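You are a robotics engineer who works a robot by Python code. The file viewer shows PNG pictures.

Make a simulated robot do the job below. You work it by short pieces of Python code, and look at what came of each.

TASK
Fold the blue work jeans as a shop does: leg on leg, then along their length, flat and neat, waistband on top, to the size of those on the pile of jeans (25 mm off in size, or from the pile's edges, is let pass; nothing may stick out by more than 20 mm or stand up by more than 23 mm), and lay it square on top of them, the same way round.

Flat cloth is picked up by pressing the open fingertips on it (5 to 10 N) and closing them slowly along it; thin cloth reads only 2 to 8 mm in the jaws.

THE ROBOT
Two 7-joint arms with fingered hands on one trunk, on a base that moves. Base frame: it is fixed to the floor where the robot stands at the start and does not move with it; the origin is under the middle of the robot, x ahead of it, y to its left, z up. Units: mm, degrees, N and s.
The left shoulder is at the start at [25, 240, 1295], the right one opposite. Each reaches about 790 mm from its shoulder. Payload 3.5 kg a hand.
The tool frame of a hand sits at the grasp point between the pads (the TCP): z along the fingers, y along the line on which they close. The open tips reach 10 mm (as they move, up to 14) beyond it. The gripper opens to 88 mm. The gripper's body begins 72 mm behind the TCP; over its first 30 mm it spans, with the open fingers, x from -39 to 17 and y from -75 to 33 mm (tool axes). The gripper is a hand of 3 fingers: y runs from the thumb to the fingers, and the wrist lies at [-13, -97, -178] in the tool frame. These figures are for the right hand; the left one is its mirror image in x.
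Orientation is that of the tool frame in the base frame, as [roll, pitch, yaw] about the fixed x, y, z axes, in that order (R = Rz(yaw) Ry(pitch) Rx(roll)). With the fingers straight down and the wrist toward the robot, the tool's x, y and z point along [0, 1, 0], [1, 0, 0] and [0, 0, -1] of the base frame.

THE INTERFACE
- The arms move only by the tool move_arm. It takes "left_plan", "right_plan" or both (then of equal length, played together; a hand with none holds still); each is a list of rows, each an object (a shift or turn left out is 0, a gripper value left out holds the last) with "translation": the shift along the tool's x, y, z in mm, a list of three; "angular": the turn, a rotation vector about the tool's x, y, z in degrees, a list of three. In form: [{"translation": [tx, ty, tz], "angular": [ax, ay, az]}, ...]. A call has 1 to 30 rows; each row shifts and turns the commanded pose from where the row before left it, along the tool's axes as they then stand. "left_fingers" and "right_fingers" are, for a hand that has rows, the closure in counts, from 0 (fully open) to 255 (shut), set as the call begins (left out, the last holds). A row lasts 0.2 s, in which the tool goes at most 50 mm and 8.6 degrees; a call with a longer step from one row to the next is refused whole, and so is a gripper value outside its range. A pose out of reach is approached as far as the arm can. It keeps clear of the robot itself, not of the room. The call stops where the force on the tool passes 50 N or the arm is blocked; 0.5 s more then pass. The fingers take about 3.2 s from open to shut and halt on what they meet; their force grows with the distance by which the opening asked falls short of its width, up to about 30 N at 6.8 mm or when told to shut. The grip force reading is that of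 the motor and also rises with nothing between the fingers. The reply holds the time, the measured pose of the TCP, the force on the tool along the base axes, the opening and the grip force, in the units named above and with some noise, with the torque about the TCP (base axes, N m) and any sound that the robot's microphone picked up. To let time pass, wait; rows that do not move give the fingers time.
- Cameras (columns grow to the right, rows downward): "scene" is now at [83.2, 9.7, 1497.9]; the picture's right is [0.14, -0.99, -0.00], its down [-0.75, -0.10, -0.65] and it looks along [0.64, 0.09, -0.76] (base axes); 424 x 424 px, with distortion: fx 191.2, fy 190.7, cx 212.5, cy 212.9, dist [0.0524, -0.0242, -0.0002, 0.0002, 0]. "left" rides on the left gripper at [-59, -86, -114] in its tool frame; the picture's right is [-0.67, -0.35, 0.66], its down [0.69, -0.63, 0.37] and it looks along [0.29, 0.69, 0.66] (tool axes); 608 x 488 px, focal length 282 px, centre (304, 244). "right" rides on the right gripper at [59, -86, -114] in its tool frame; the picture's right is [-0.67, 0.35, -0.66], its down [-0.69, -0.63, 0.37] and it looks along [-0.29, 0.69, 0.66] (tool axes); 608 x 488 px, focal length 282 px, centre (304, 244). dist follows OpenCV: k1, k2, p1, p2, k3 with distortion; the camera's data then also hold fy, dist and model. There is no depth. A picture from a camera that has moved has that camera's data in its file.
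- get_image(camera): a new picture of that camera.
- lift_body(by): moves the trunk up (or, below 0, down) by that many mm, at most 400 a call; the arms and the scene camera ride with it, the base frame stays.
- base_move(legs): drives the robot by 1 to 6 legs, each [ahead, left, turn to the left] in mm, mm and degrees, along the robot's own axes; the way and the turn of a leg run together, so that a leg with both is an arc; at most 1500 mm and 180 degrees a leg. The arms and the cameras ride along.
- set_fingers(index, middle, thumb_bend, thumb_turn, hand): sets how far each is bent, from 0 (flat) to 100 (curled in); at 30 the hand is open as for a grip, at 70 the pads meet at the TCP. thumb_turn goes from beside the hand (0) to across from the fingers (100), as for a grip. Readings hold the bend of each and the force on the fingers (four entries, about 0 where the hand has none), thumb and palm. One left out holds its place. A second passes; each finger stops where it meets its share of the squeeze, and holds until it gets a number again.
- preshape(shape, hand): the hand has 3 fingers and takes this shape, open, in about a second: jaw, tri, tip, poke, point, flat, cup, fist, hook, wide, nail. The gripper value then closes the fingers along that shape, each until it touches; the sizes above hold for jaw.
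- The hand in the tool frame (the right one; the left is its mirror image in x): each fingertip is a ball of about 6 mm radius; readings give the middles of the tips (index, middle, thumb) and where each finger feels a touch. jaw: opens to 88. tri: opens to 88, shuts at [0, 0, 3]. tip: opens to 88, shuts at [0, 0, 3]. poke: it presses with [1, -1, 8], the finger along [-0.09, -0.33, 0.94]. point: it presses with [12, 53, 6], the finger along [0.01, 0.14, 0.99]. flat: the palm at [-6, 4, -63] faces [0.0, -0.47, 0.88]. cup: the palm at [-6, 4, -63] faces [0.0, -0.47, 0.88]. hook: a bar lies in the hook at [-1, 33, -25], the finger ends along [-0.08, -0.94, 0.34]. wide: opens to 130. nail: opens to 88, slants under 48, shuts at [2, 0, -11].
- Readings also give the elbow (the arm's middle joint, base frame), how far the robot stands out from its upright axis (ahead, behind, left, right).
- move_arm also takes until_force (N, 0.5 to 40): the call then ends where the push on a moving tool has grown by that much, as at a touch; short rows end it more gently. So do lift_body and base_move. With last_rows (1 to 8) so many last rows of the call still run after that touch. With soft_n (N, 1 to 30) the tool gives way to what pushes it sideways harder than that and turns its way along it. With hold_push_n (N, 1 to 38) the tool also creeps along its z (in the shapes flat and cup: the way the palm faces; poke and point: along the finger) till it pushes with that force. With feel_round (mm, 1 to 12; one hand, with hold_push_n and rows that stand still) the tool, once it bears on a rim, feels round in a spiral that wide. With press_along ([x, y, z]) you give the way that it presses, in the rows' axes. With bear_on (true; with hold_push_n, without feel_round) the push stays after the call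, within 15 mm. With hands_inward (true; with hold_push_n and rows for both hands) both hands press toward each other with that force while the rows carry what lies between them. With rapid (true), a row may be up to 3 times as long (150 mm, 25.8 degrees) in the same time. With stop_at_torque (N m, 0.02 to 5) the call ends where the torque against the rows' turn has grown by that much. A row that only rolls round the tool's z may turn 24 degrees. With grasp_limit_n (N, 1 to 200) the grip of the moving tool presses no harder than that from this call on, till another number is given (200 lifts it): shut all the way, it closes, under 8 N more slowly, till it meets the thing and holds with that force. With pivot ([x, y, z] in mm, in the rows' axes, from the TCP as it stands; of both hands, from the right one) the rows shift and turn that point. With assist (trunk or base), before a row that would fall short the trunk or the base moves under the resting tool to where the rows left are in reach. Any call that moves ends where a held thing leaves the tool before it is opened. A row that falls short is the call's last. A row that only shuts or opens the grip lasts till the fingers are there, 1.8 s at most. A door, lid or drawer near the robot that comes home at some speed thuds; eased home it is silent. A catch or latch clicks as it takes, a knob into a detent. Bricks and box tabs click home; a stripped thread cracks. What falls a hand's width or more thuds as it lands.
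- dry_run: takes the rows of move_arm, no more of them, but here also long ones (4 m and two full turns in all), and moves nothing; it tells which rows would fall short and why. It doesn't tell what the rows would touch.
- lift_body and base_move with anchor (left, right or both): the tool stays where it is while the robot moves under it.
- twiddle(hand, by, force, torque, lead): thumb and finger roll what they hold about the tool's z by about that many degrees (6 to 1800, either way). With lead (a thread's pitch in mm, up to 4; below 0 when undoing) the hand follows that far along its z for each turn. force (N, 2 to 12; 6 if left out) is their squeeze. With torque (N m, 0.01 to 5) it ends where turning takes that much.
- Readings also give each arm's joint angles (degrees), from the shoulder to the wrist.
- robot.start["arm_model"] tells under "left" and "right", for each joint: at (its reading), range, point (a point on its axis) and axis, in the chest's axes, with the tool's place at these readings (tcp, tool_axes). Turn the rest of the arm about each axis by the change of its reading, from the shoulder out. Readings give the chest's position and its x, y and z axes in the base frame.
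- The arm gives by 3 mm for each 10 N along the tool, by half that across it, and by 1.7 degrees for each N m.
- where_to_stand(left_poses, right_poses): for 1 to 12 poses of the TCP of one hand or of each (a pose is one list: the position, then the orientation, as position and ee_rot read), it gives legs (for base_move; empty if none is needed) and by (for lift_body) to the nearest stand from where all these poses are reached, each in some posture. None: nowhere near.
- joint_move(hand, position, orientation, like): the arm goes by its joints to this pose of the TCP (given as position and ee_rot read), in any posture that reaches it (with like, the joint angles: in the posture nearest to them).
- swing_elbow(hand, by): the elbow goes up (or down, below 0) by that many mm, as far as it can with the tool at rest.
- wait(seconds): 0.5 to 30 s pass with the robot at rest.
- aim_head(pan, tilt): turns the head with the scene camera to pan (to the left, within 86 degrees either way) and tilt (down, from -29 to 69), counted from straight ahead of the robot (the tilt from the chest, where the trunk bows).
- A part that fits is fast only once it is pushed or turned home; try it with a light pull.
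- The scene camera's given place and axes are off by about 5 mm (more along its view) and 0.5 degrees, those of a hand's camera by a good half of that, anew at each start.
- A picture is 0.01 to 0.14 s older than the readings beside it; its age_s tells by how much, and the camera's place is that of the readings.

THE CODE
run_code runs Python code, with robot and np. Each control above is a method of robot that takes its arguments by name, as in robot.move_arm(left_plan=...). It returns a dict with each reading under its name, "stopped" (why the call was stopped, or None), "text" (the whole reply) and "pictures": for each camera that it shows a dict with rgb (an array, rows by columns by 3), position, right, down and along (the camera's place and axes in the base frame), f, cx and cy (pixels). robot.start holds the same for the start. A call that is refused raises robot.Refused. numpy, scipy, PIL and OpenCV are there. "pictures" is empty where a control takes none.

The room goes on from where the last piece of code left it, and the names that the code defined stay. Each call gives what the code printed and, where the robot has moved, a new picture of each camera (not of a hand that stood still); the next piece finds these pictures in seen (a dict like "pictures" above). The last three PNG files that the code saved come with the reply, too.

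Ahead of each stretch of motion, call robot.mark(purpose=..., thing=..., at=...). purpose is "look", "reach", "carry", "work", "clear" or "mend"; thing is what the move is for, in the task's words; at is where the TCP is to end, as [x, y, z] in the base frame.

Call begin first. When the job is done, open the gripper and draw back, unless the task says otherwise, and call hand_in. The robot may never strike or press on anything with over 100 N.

Request:
begin()

```text
The code runs in /workdir/runs/start0.
time: 0.0
left_position: [397.9, 75.6, 1092.7]
left_ee_rot: [-180.0, 0.0, 89.9]
left_wrist_force: [0.0, 0.0, 0.0]
left_ft_torque: [0.0, 0.0, 0.0]
left_opening: 87.7
left_finger_force: 0.0
left_shape: jaw
left_bend: [30.0, 30.0, 30.0, 97.0]
left_finger forces: [0.0, 0.0, 0.1, 0.0, 0.0, 0.1]
left_fingertips: [[-5.2, 48.4, 2.5], [9.2, 49.8, 3.1], [-0.2, -49.8, 0.9]]
left_joint angles: [26.2, -8.9, -19.5, 127.1, 54.2, -161.4, 88.0]
left_elbow: [162.0, 172.0, 1034.0]
right_position: [382.4, -282.2, 1049.2]
right_ee_rot: [-179.9, 0.0, 90.0]
right_wrist_force: [0.0, 0.0, 0.0]
right_ft_torque: [0.0, 0.0, 0.0]
right_opening: 87.7
right_finger_force: 0.1
right_shape: jaw
right_bend: [30.0, 30.0, 30.0, 97.0]
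right_finger forces: [0.1, 0.1, 0.0, 0.0, 0.1, 0.1]
right_fingertips: [[3.8, 48.8, 2.3], [-9.1, 49.1, 3.4], [-0.4, -49.7, 0.7]]
right_joint angles: [9.4, 26.4, 3.4, 135.3, 71.1, -130.5, 65.8]
right_elbow: [91.0, -373.0, 1031.0]
trunk travel left (down, up): [-367.0, 87.0]
robot x, y, heading: [2.0, -0.5, 0.0]
stands out: [460.0, 230.0, 310.0, 440.0]
chest position: [-21.7, -1.2, 1293.0]
chest axes: [[0.9997, 0.0, -0.0229], [0.0, 1.0, 0.0009], [0.0229, -0.0009, 0.9997]]
head pan, tilt: [7.9, 48.2]
at 0 s; pictures: scene, right, left
```

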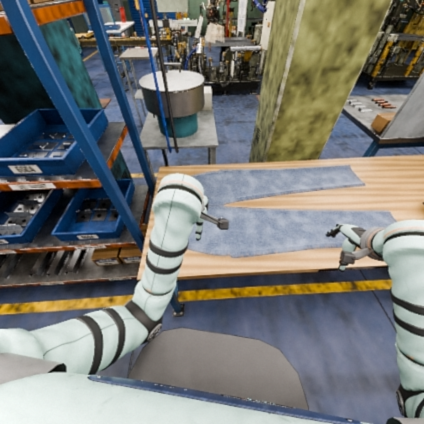

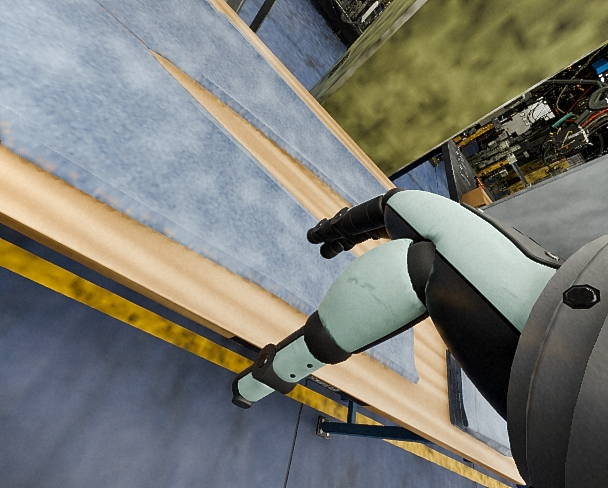

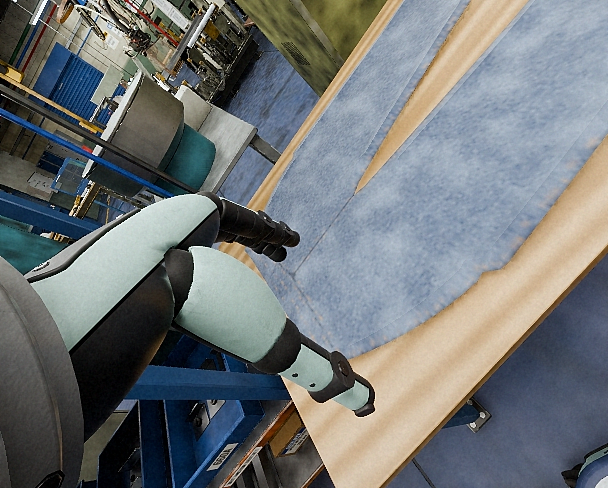

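```python
import numpy as np, cv2
from PIL import Image
s=robot.start
print(s.keys())
for k,v in s['pictures'].items():
    print(k,{a:(b if a!='rgb' else b.shape) for a,b in v.items()})
print(s['arm_model'])
im=s['pictures']['scene']['rgb']
Image.fromarray(im).resize((1272,1272),Image.BICUBIC).save('s0.png')
```

```text
dict_keys(['stopped', 'text', 'time', 'left_position', 'left_ee_rot', 'left_wrist_force', 'left_ft_torque', 'left_opening', 'left_finger_force', 'left_shape', 'left_bend', 'left_finger forces', 'left_fingertips', 'left_joint angles', 'left_elbow', 'right_position', 'right_ee_rot', 'right_wrist_force', 'right_ft_torque', 'right_opening', 'right_finger_force', 'right_shape', 'right_bend', 'right_finger forces', 'right_fingertips', 'right_joint angles', 'right_elbow', 'trunk travel left (down, up)', 'robot x, y, heading', 'stands out', 'chest position', 'chest axes', 'head pan, tilt', 'pictures', 'arm_model'])
scene {'position': array([  83.2,    9.7, 1497.9]), 'right': array([ 0.1372, -0.9905, -0.0041]), 'down': array([-0.7533, -0.1016, -0.6498]), 'along': array([ 0.6432,  0.0922, -0.7601]), 'f': 191.2, 'cx': 212.5, 'cy': 212.9, 'fy': 190.7, 'dist': array([ 0.0524, -0.0242, -0.0002,  0.0002,  0.    ]), 'model': 'radial', 'age_s': 0.049, 'rgb': (424, 424, 3)}
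right {'position': array([ 297. , -223.6, 1162.5]), 'right': array([ 0.3496, -0.67  ,  0.6549]), 'down': array([-0.629 , -0.6859, -0.3661]), 'along': array([ 0.6945, -0.2839, -0.6611]), 'f': 282.4, 'cx': 304.0, 'cy': 244.0, 'age_s': 0.033, 'rgb': (488, 608, 3)}
left {'position': array([ 311.9,   16.1, 1206.6]), 'right': array([-0.3484, -0.6688, -0.6568]), 'down': array([-0.629 ,  0.6862, -0.3651]), 'along': array([ 0.6949,  0.2859, -0.6599]), 'f': 282.4, 'cx': 304.0, 'cy': 244.0, 'age_s': 0.029, 'rgb': (488, 608, 3)}
{'left': {'at': [26.22, -8.86, -19.45, 127.14, 54.17, -161.37, 88.02], 'range': [[-66.0, 170.0], [-23.0, 147.0], [-147.0, 147.0], [2.0, 144.0], [-164.0, 164.0], [-164.0, 164.0], [-172.0, 172.0]], 'point': [[38.2, 174.2, 1.0], [47.0, 241.0, 2.9], [83.0, 224.5, -78.3], [189.5, 173.2, -255.2], [247.2, 138.7, -186.8], [321.4, 90.7, -13.7], [355.6, 90.6, -56.8]], 'axis': [[0.0004, -0.9556, -0.2946], [0.8966, -0.1302, 0.4234], [-0.3981, 0.1823, 0.8991], [-0.4817, -0.8756, -0.0358], [-0.382, 0.2466, -0.8906], [-0.989, -0.0289, -0.1454], [-0.621, 0.0018, 0.7838]], 'slides': [False, False, False, False, False, False, False], 'tcp': [422.6, 77.7, -189.1], 'tool_axes': [[0.0013, 1.0, -0.0013], [0.9997, -0.0012, 0.0243], [0.0243, -0.0013, -0.9997]]}, 'right': {'at': [9.45, 26.38, 3.41, 135.26, 71.07, -130.5, 65.84], 'range': [[-66.0, 170.0], [-23.0, 147.0], [-147.0, 147.0], [2.0, 144.0], [-164.0, 164.0], [-164.0, 164.0], [-172.0, 172.0]], 'point': [[38.2, -171.8, 1.3], [41.5, -239.1, 1.6], [56.2, -279.0, -78.1], [119.0, -372.1, -258.8], [195.2, -352.8, -203.7], [307.2, -292.6, -56.7], [341.3, -292.6, -99.8]], 'axis': [[-0.0004, -0.9551, 0.2964], [-0.9862, -0.0486, -0.1581], [0.1632, -0.4412, -0.8824], [-0.0855, -0.8974, 0.4329], [0.5759, 0.31, 0.7564], [0.93, -0.3542, 0.0983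], [0.6201, -0.0016, -0.7845]], 'slides': [False, False, False, False, False, False, False], 'tcp': [408.1, -280.2, -232.2], 'tool_axes': [[0.0, 1.0, -0.002], [0.9997, 0.0, 0.0231], [0.0231, -0.002, -0.9997]]}}
at 0 s; pictures: s0.png
```

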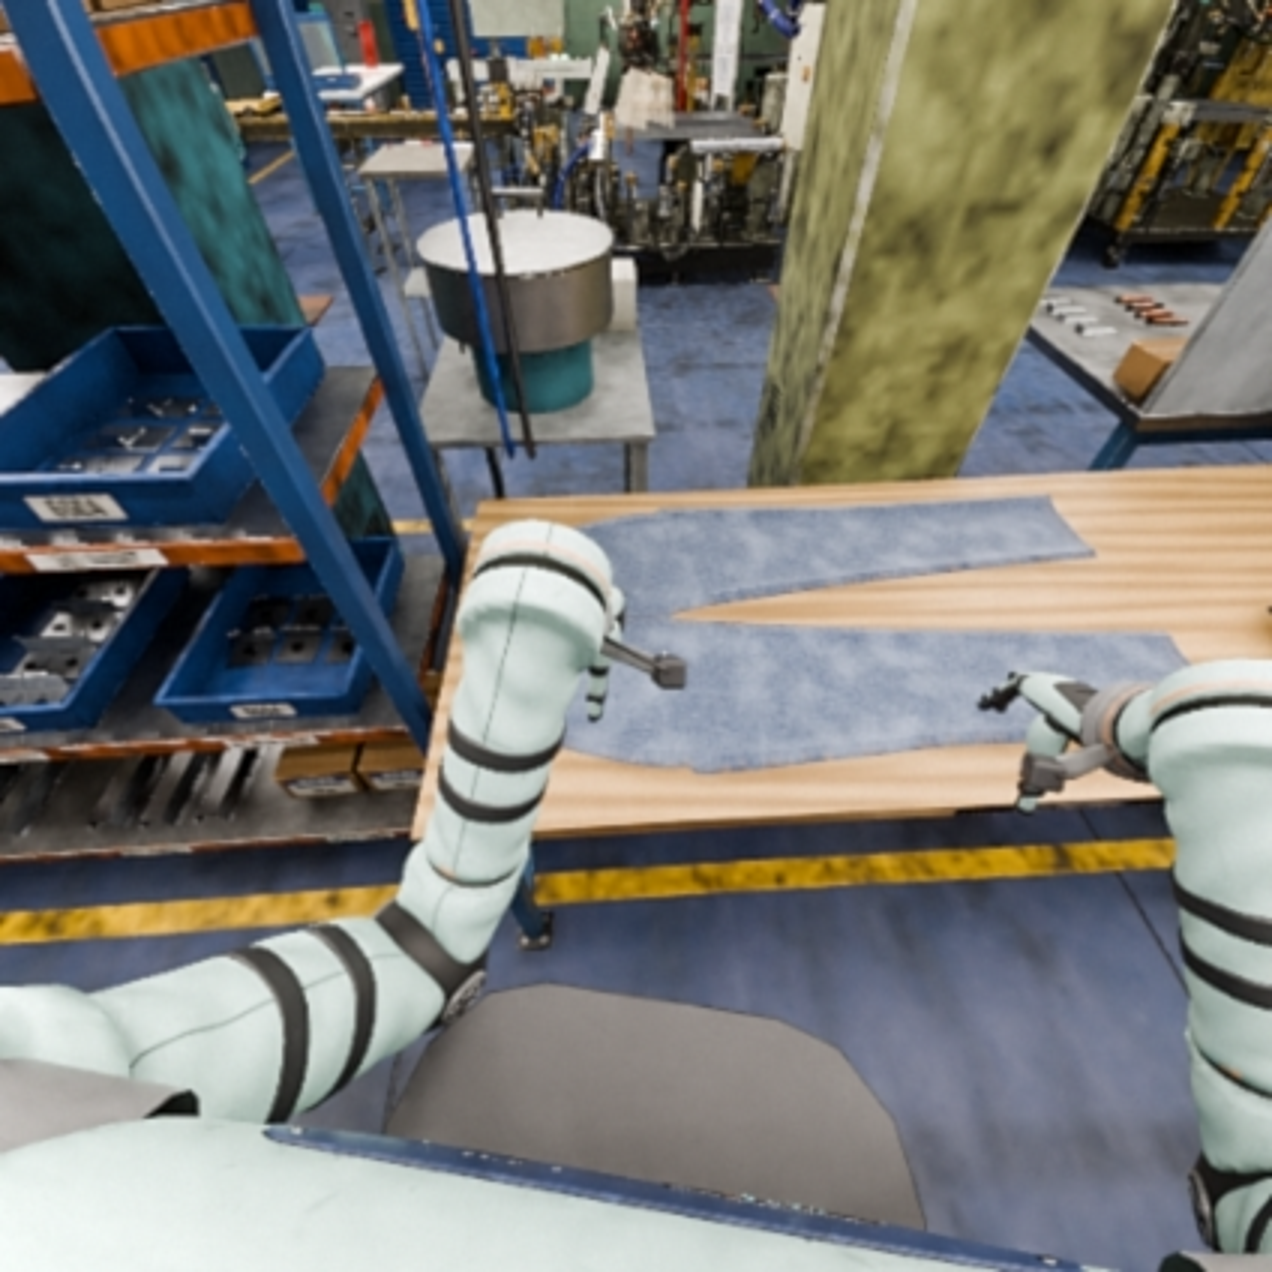

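```python
from scipy.spatial.transform import Rotation as Rot
def Kd(c):
    K=np.array([[c['f'],0,c['cx']],[0,c.get('fy',c['f']),c['cy']],[0,0,1.]])
    d=np.array(c.get('dist',np.zeros(5)),float)
    return K,d
def Rc(c): return np.array([c['right'],c['down'],c['along']],float)
def ray(c,u,v):
    K,d=Kd(c)
    p=cv2.undistortPoints(np.array([[[u,v]]],float),K,d)[0,0]
    r=Rc(c).T@np.array([p[0],p[1],1.]); return r/np.linalg.norm(r)
def bp(c,u,v,z):
    r=ray(c,u,v); o=np.array(c['position'],float)
    return o+r*(z-o[2])/r[2]
def proj(c,P):
    P=np.atleast_2d(np.array(P,float)); K,d=Kd(c)
    Q=(P-np.array(c['position']))@Rc(c).T
    z=np.maximum(Q[:,2],1e-6)
    x=Q[:,0]/z;y=Q[:,1]/z;r2=x*x+y*y
    k=1+d[0]*r2+d[1]*r2**2+d[4]*r2**3
    xd=x*k+2*d[2]*x*y+d[3]*(r2+2*x*x); yd=y*k+d[2]*(r2+2*y*y)+2*d[3]*x*y
    uv=np.stack([K[0,0]*xd+K[0,2],K[1,1]*yd+K[1,2]],1)
    bad=(Q[:,2]<=1)|(r2>2.8)
    uv[bad]=-1e4
    return uv
def tri(obs):
    A=np.zeros((3,3));b=np.zeros(3)
    for c,u,v in obs:
        r=ray(c,u,v);M=np.eye(3)-np.outer(r,r);A+=M;b+=M@np.array(c['position'])
    P=np.linalg.solve(A,b)
    return P,[np.round(proj(c,P)[0]-[u,v],1) for c,u,v in obs]
def ortho(c,z,x0,x1,y0,y1,sc=1.0,grid=50):
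    # picture: up = +x, left=+y
    W=int((y1-y0)*sc);H=int((x1-x0)*sc)
    ys=y1-(np.arange(W))/sc; xs=x1-(np.arange(H))/sc
    X,Y=np.meshgrid(xs,ys,indexing='ij')
    uv=proj(c,np.stack([X.ravel(),Y.ravel(),np.full(X.size,z)],1)).reshape(H,W,2).astype(np.float32)
    o=cv2.remap(c['rgb'],uv[...,0],uv[...,1],cv2.INTER_CUBIC)
    o=np.ascontiguousarray(o)
    if grid:
        ov=o.copy()
        for x in range(int(np.ceil(x0/grid))*grid,int(x1),grid):
            r=int(round((x1-x)*sc)); cv2.line(ov,(0,r),(W,r),(255,255,0) if x%(2*grid)==0 else (255,255,255),1)
        for y in range(int(np.ceil(y0/grid))*grid,int(y1),grid):
            q=int(round((y1-y)*sc)); cv2.line(ov,(q,0),(q,H),(255,255,0) if y%(2*grid)==0 else (255,255,255),1)
        o=cv2.addWeighted(ov,0.3,o,0.7,0)
        for x in range(int(np.ceil(x0/grid))*grid,int(x1),grid):
            if x%(2*grid)==0: cv2.putText(o,str(x),(2,int((x1-x)*sc)-2),0,0.45,(255,0,0),1,cv2.LINE_AA)
        for y in range(int(np.ceil(y0/grid))*grid,int(y1),grid):
            if y%(2*grid)==0: cv2.putText(o,str(y),(int((y1-y)*sc)+2,12),0,0.45,(255,0,0),1,cv2.LINE_AA)
    return o
def save(im,n): Image.fromarray(im).save(n)
def crop(c,u0,u1,v0,v1,k=4):
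    return cv2.resize(c['rgb'][v0:v1,u0:u1],None,fx=k,fy=k,interpolation=cv2.INTER_CUBIC)
P0=robot.start['pictures']
print(tri([(P0['scene'],225,205.5),(P0['right'],149,48),(P0['left'],355,193)]))
print(tri([(P0['right'],149,48),(P0['left'],355,193)]))
```

```text
(array([733.08725173,  38.89569344, 802.69246833]), [array([ 0.2, -0.8]), array([-1.9,  0.6]), array([0.6, 0.2])])
(array([736.86722101,  39.32136992, 802.03802342]), [array([-0.6,  0.3]), array([-0.3, -0.5])])
at 0 s; pictures: none, as the robot has not moved
```

```python
save(np.vstack([ortho(P0[k],802,350,1200,-1100,500,0.8) for k in ('scene',)]),'o_s.png')
save(np.vstack([ortho(P0[k],802,350,1200,-1400,500,0.7) for k in ('left','right')]),'o_h.png')
robot.mark(purpose='look',thing='pile of jeans',at=[382,-282,1049])
r=robot.aim_head(pan=-45,tilt=42)
print(r['text'])
```

```text
time: 1.6
left_position: [397.9, 75.4, 1092.3]
left_ee_rot: [-179.9, -0.1, 89.9]
left_wrist_force: [0.3, 0.1, -0.5]
left_ft_torque: [0.02, 0.01, 0.01]
left_opening: 87.7
left_finger_force: 0.1
left_shape: jaw
left_bend: [30.0, 30.0, 30.0, 97.0]
left_finger forces: [0.0, 0.0, 0.0, 0.0, 0.1, 0.0]
left_fingertips: [[-5.2, 48.4, 2.5], [9.2, 49.8, 3.1], [-0.2, -49.8, 0.9]]
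left_joint angles: [26.2, -8.9, -19.5, 127.1, 54.1, -161.4, 88.0]
left_elbow: [162.0, 172.0, 1034.0]
right_position: [382.3, -282.4, 1049.5]
right_ee_rot: [-179.9, 0.0, 90.0]
right_wrist_force: [0.2, 0.0, -0.1]
right_ft_torque: [0.01, -0.05, 0.02]
right_opening: 87.7
right_finger_force: 0.1
right_shape: jaw
right_bend: [30.0, 30.0, 30.0, 97.0]
right_finger forces: [0.0, 0.0, 0.0, 0.0, 0.0, 0.0]
right_fingertips: [[3.8, 48.8, 2.3], [-9.1, 49.1, 3.4], [-0.4, -49.7, 0.7]]
right_joint angles: [9.5, 26.4, 3.5, 135.2, 71.3, -130.6, 66.0]
right_elbow: [92.0, -373.0, 1031.0]
trunk travel left (down, up): [-367.0, 87.0]
robot x, y, heading: [2.0, -0.5, 0.0]
stands out: [460.0, 230.0, 310.0, 440.0]
chest position: [-21.7, -1.3, 1293.0]
chest axes: [[0.9997, 0.0, -0.023], [0.0, 1.0, 0.001], [0.023, -0.001, 0.9997]]
head pan, tilt: [-45.0, 42.0]
at 2 s; pictures: scene, o_s.png, o_h.png
```

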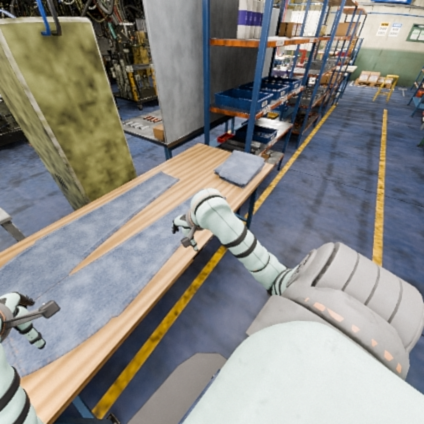

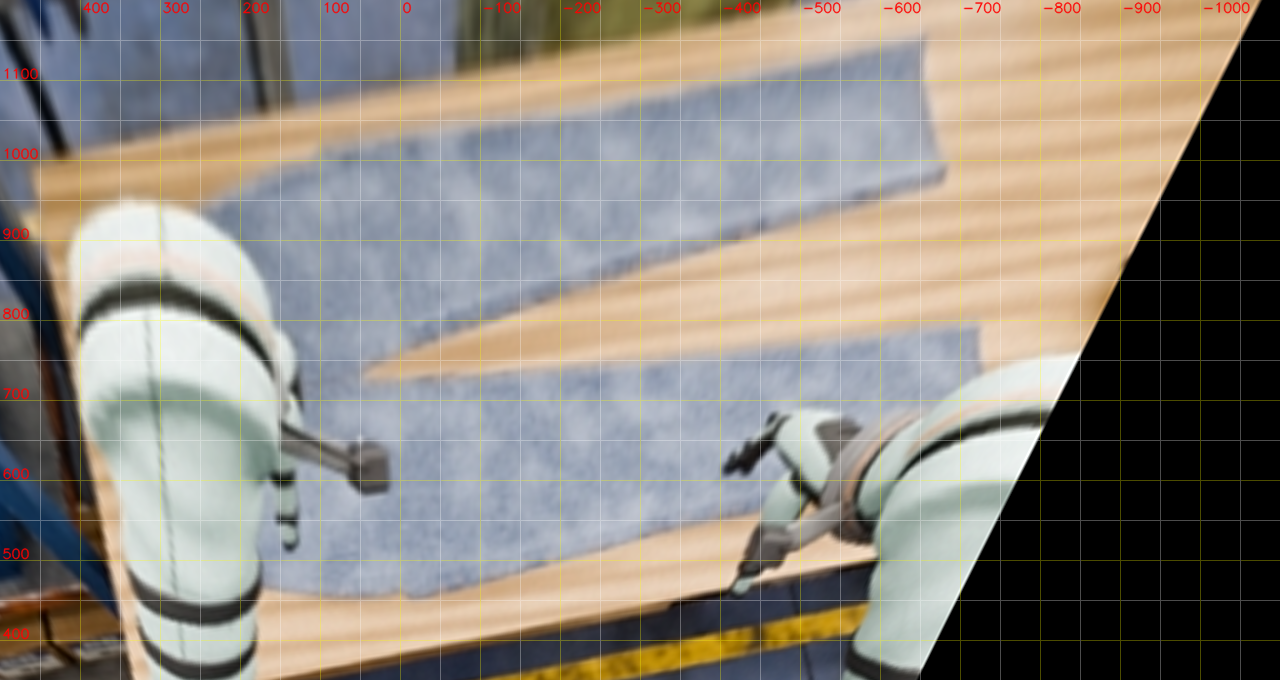

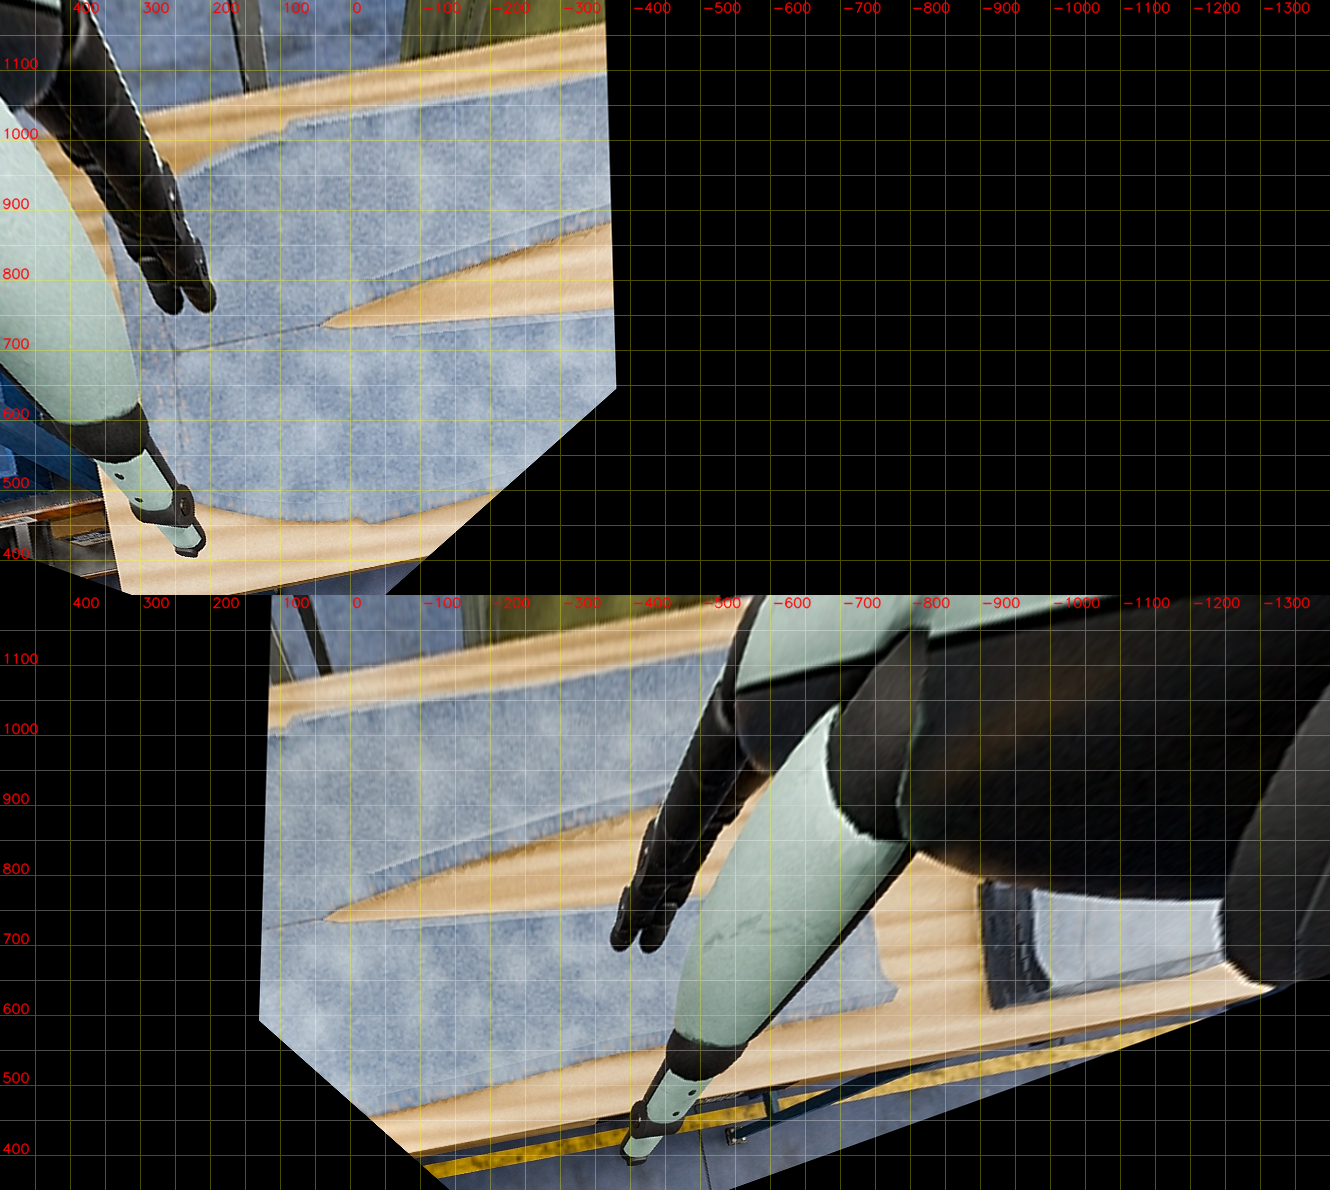

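```python
S1=seen['scene']
print({a:b for a,b in S1.items() if a!='rgb'})
save(crop(S1,130,300,120,250,7),'c1.png')
save(ortho(S1,802,400,1400,-1500,500,0.7),'o1.png')
save(crop(P0['right'],380,540,320,488,6),'c2.png')
```

```text
{'position': array([  64.1,  -62.5, 1507.3]), 'right': array([-0.7072, -0.7069,  0.0156]), 'down': array([-0.4897,  0.4738, -0.7319]), 'along': array([ 0.51  , -0.5252, -0.6812]), 'f': 191.2, 'cx': 212.5, 'cy': 212.9, 'fy': 190.7, 'dist': array([ 0.0524, -0.0242, -0.0002,  0.0002,  0.    ]), 'model': 'radial', 'age_s': 0.034}
at 2 s; pictures: c1.png, o1.png, c2.png
```

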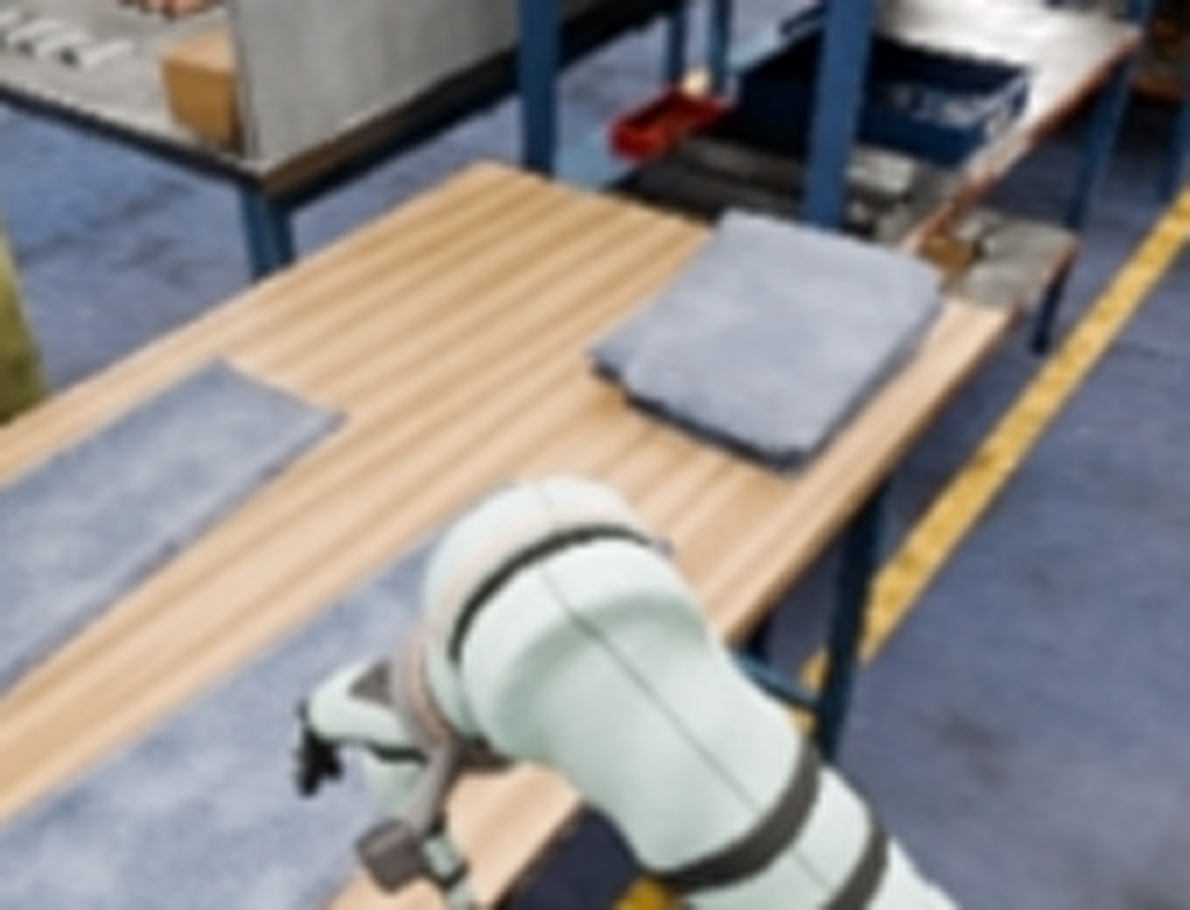

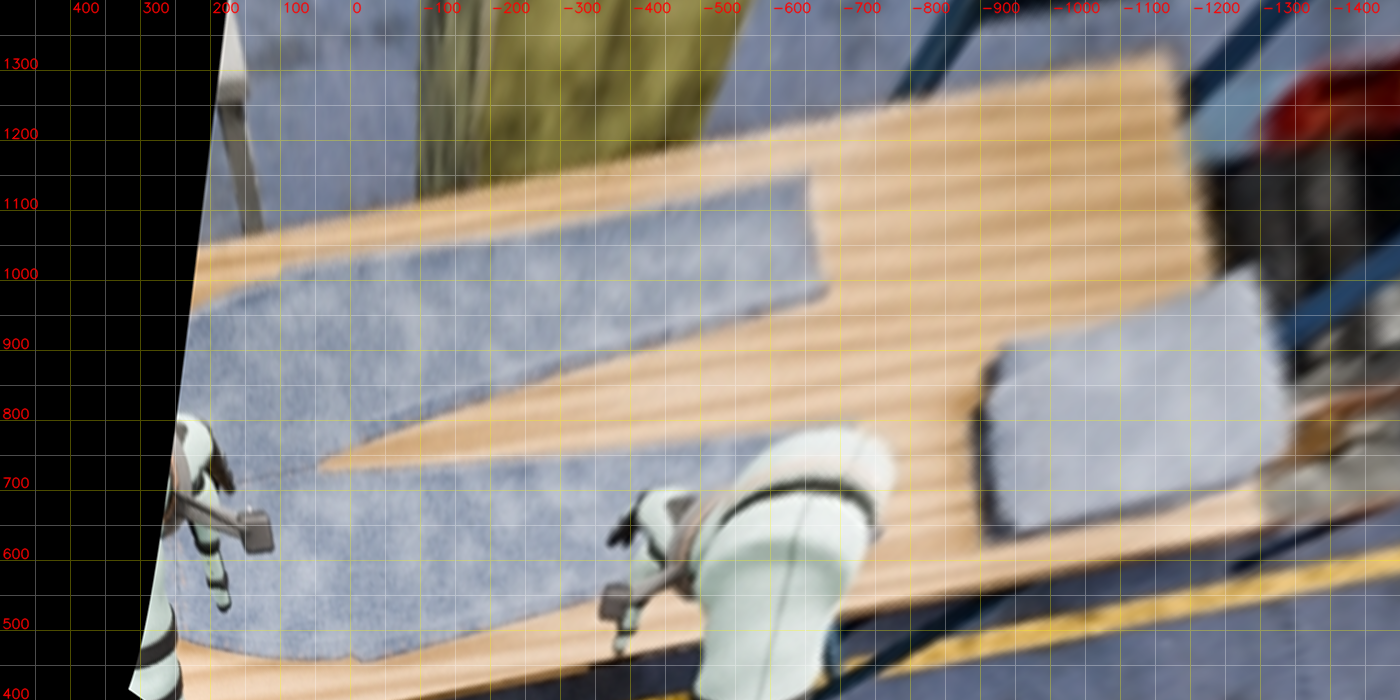

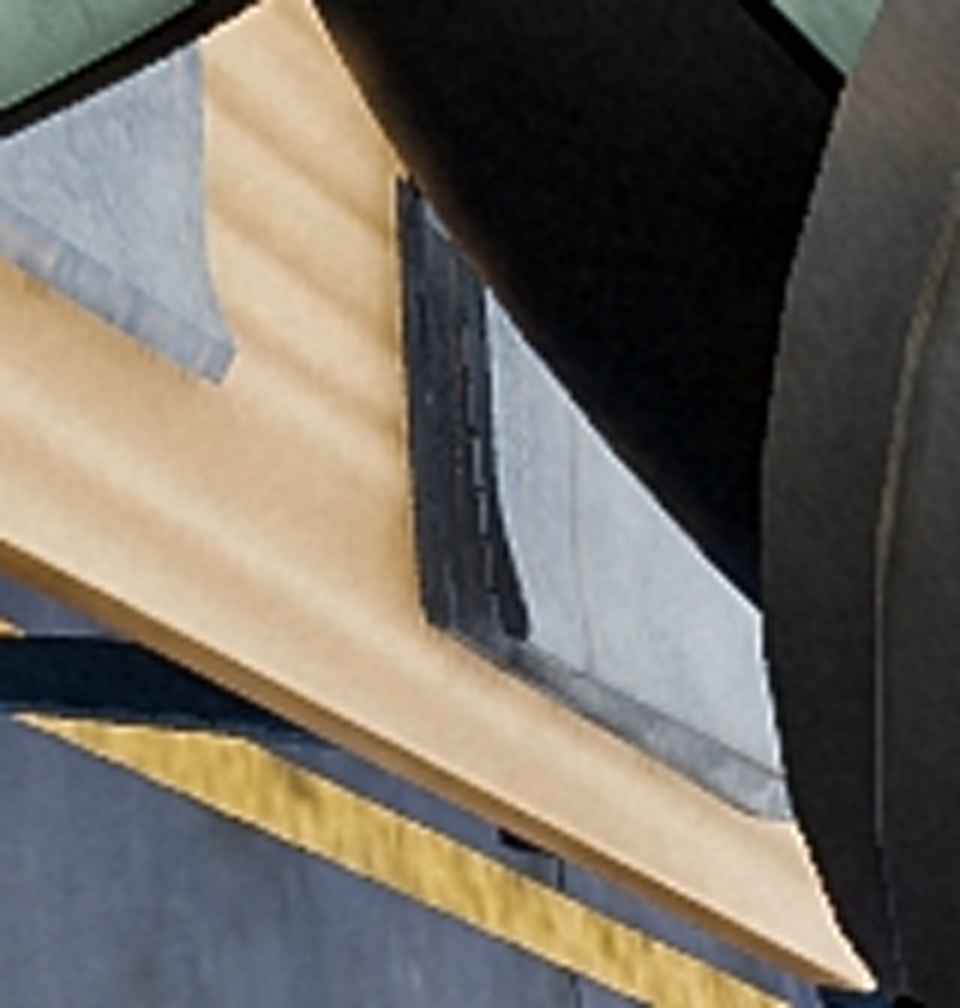

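```python
c=P0['right']
e1=bp(c,0,218,802); e2=bp(c,380+876/6,320+985/6,802); e3=bp(P0['left'],337,488,802); e4=bp(P0['left'],608,236,802)
print(e1,e2,e3,e4)
TH=np.radians(11.0)
RT=Rot.from_euler('z',TH).as_matrix()   # table->base
def toT(p): return RT.T@np.array(p,float)
def toB(p): return RT@np.array(p,float)
def camT(c):
    d=dict(c)
    for k in ('position','right','down','along'): d[k]=toT(c[k])
    return d
def oT(c,z,a0,a1,b0,b1,sc=1.0,grid=50): return ortho(camT(c),z,a0,a1,b0,b1,sc,grid)
print([toT(e) for e in (e1,e2,e3,e4)])
save(oT(P0['left'],802,350,1120,-600,300,1.6),'a.png')
save(oT(P0['right'],802,350,1120,-1450,50,1.1),'b.png')
save(np.vstack([oT(P0['scene'],802,350,1120,-1450,300,0.8),oT(S1,802,350,1120,-1450,300,0.8)]),'c.png')
```

```text
[398.75248848 -88.18214888 802.        ] [  639.20414164 -1321.6925996    802.        ] [354.47768511 323.9956702  802.        ] [ 412.60919865 -119.15312033  802.        ]
[array([ 374.60033492, -162.64755616,  802.        ]), array([  375.26932408, -1419.37528404,   802.        ]), array([409.78621996, 250.4054262 , 802.        ]), array([ 382.29291835, -195.69348858,  802.        ])]
at 2 s; pictures: a.png, b.png, c.png
```

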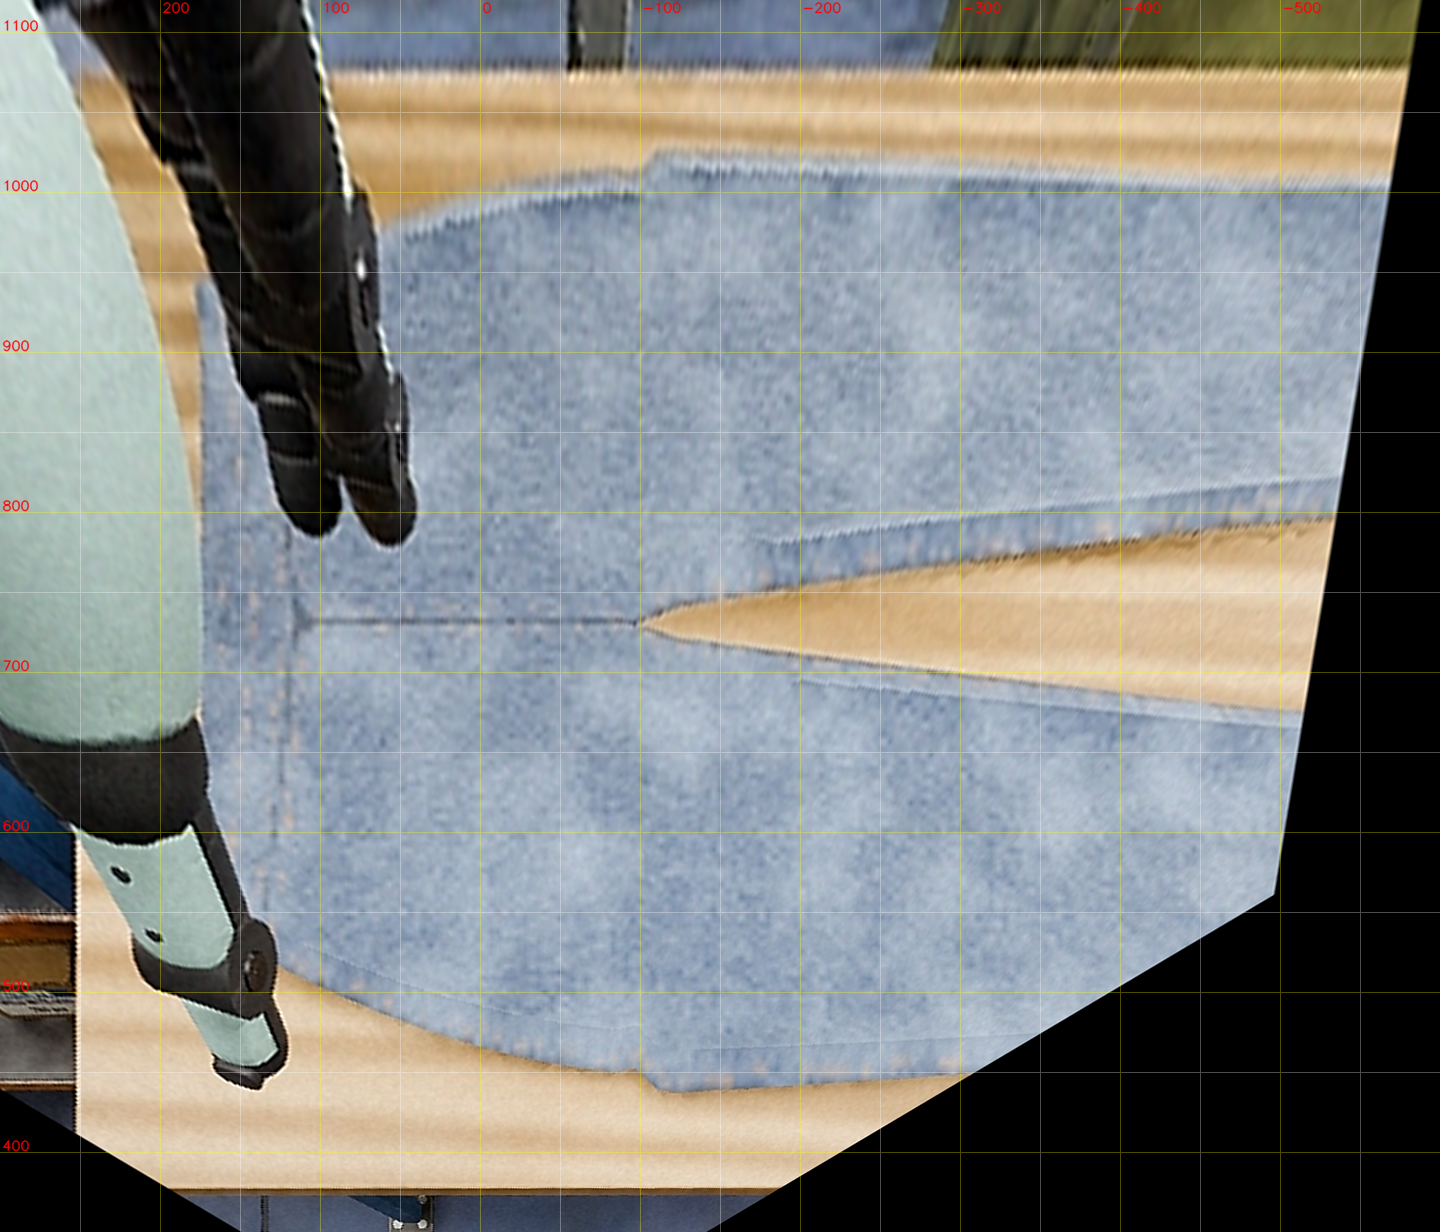

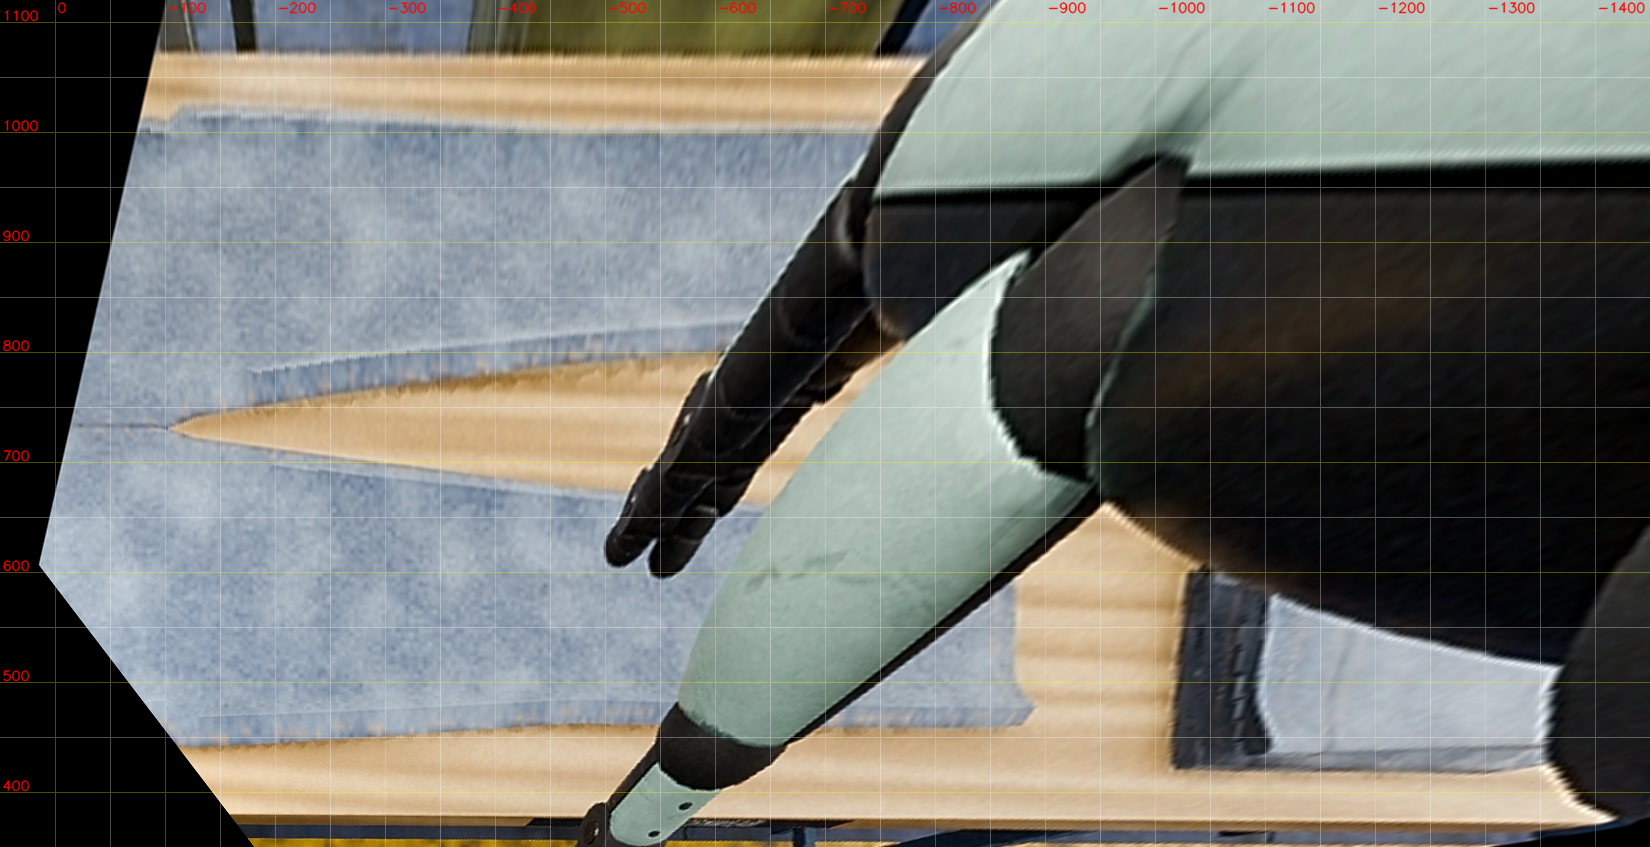

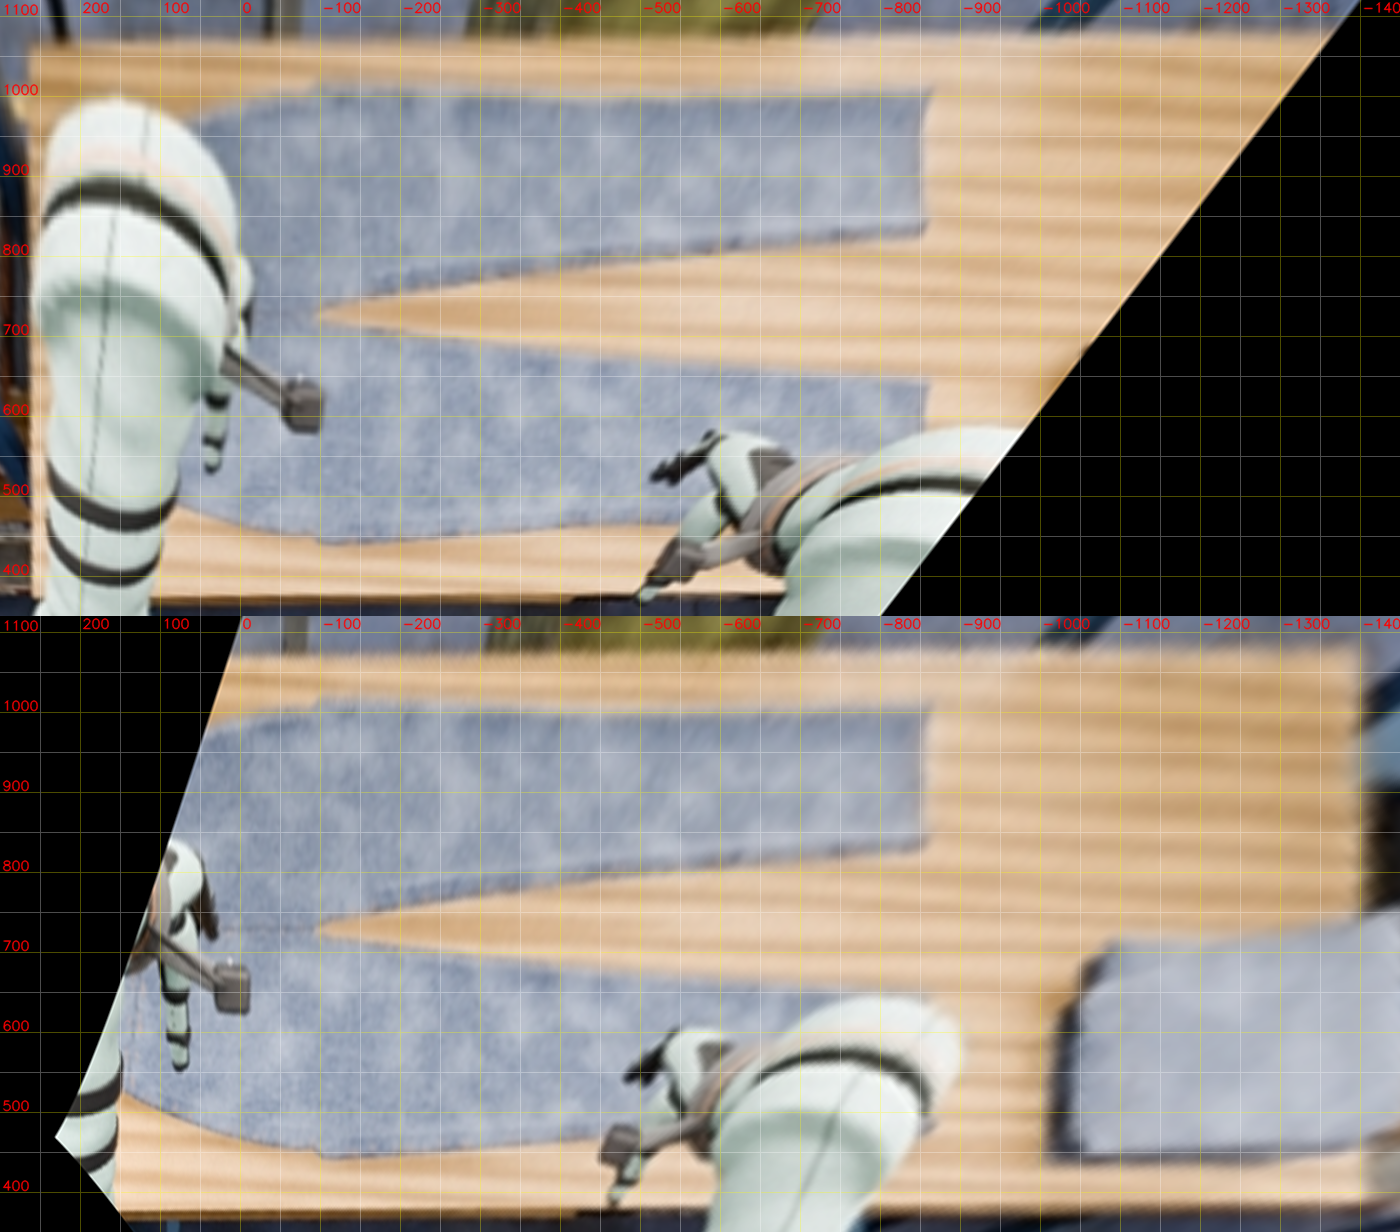

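```python
def Rtool(yaw=0,tilt=0,roll=0):
    # yaw: heading of tool y (thumb->fingers) from table's ahead, to the left; tilt: fingers lean toward +tool y ; in table axes
    R0=np.array([[0,1,0],[1,0,0],[0,0,-1.]]).T
    return Rot.from_euler('z',yaw,degrees=True).as_matrix()@R0@Rot.from_euler('x',-tilt,degrees=True).as_matrix()@Rot.from_euler('y',roll,degrees=True).as_matrix()
def poseB(p,R): return list(np.round(toB(p),1))+list(np.round(Rot.from_matrix(RT@R).as_euler('xyz',degrees=True),2))
print(Rtool(0,20))
for a in (900,950,1000):
  for tilt in (0,20,40):
    r=robot.where_to_stand(left_poses=[poseB([a-40,80,812],Rtool(10,tilt))],right_poses=[poseB([a,-830,812],Rtool(-10,tilt))])
    print(a,tilt,r.get('text') if r else r)
for z in (200,250,300,350,400):
    print(z,[np.round(bp(P0['scene'],u/3,v/3,z)) for u,v in ((540,985),(790,1020),(440,1030),(880,1120))])
```

```text
[[ 0.          0.93969262  0.34202014]
 [ 1.          0.          0.        ]
 [ 0.          0.34202014 -0.93969262]]
900 0 legs: [[300.0, -375.0, 0.0], [0.0, 0.0, 15.0]]
by: -300.0
900 20 legs: [[300.0, -375.0, 0.0], [0.0, 0.0, 15.0]]
by: -300.0
900 40 legs: [[225.0, -300.0, 0.0], [0.0, 0.0, 15.0]]
by: -300.0
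950 0 legs: [[300.0, -375.0, 0.0], [0.0, 0.0, 15.0]]
by: -300.0
950 20 legs: [[300.0, -375.0, 0.0], [0.0, 0.0, 15.0]]
by: -300.0
950 40 legs: [[300.0, -375.0, 0.0], [0.0, 0.0, 15.0]]
by: -300.0
1000 0 legs: None
by: None
1000 20 legs: [[300.0, -375.0, 0.0], [0.0, 0.0, 15.0]]
by: -300.0
1000 40 legs: [[300.0, -375.0, 0.0], [0.0, 0.0, 15.0]]
by: -300.0
200 [array([277., 233., 200.]), array([ 287., -245.,  200.]), array([184., 399., 200.]), array([ 166., -390.,  200.])]
250 [array([270., 225., 250.]), array([ 280., -235.,  250.]), array([180., 384., 250.]), array([ 163., -375.,  250.])]
300 [array([262., 216., 300.]), array([ 272., -225.,  300.]), array([176., 369., 300.]), array([ 159., -359.,  300.])]
350 [array([255., 207., 350.]), array([ 264., -215.,  350.]), array([172., 354., 350.]), array([ 156., -344.,  350.])]
400 [array([247., 199., 400.]), array([ 256., -205.,  400.]), array([168., 339., 400.]), array([ 153., -329.,  400.])]
at 2 s; pictures: scene
```

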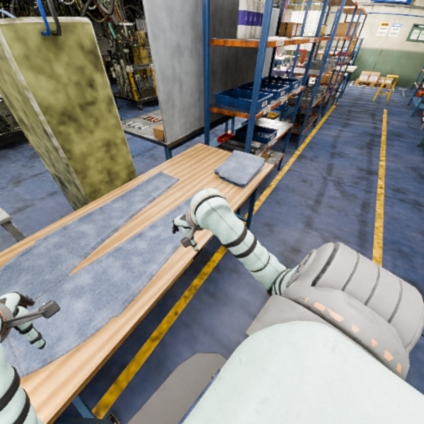

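```python
save(crop(S1,100,300,300,424,5),'a.png')
save(crop(P0['scene'],110,330,300,424,5),'b.png')
save(np.vstack([np.hstack([oT(P0['scene'],z,-100,400,-500,400,0.6),oT(S1,z,-100,400,-500,400,0.6)]) for z in (250,450,650,850)]),'c.png')
```

```text
at 2 s; pictures: a.png, b.png, c.png
```

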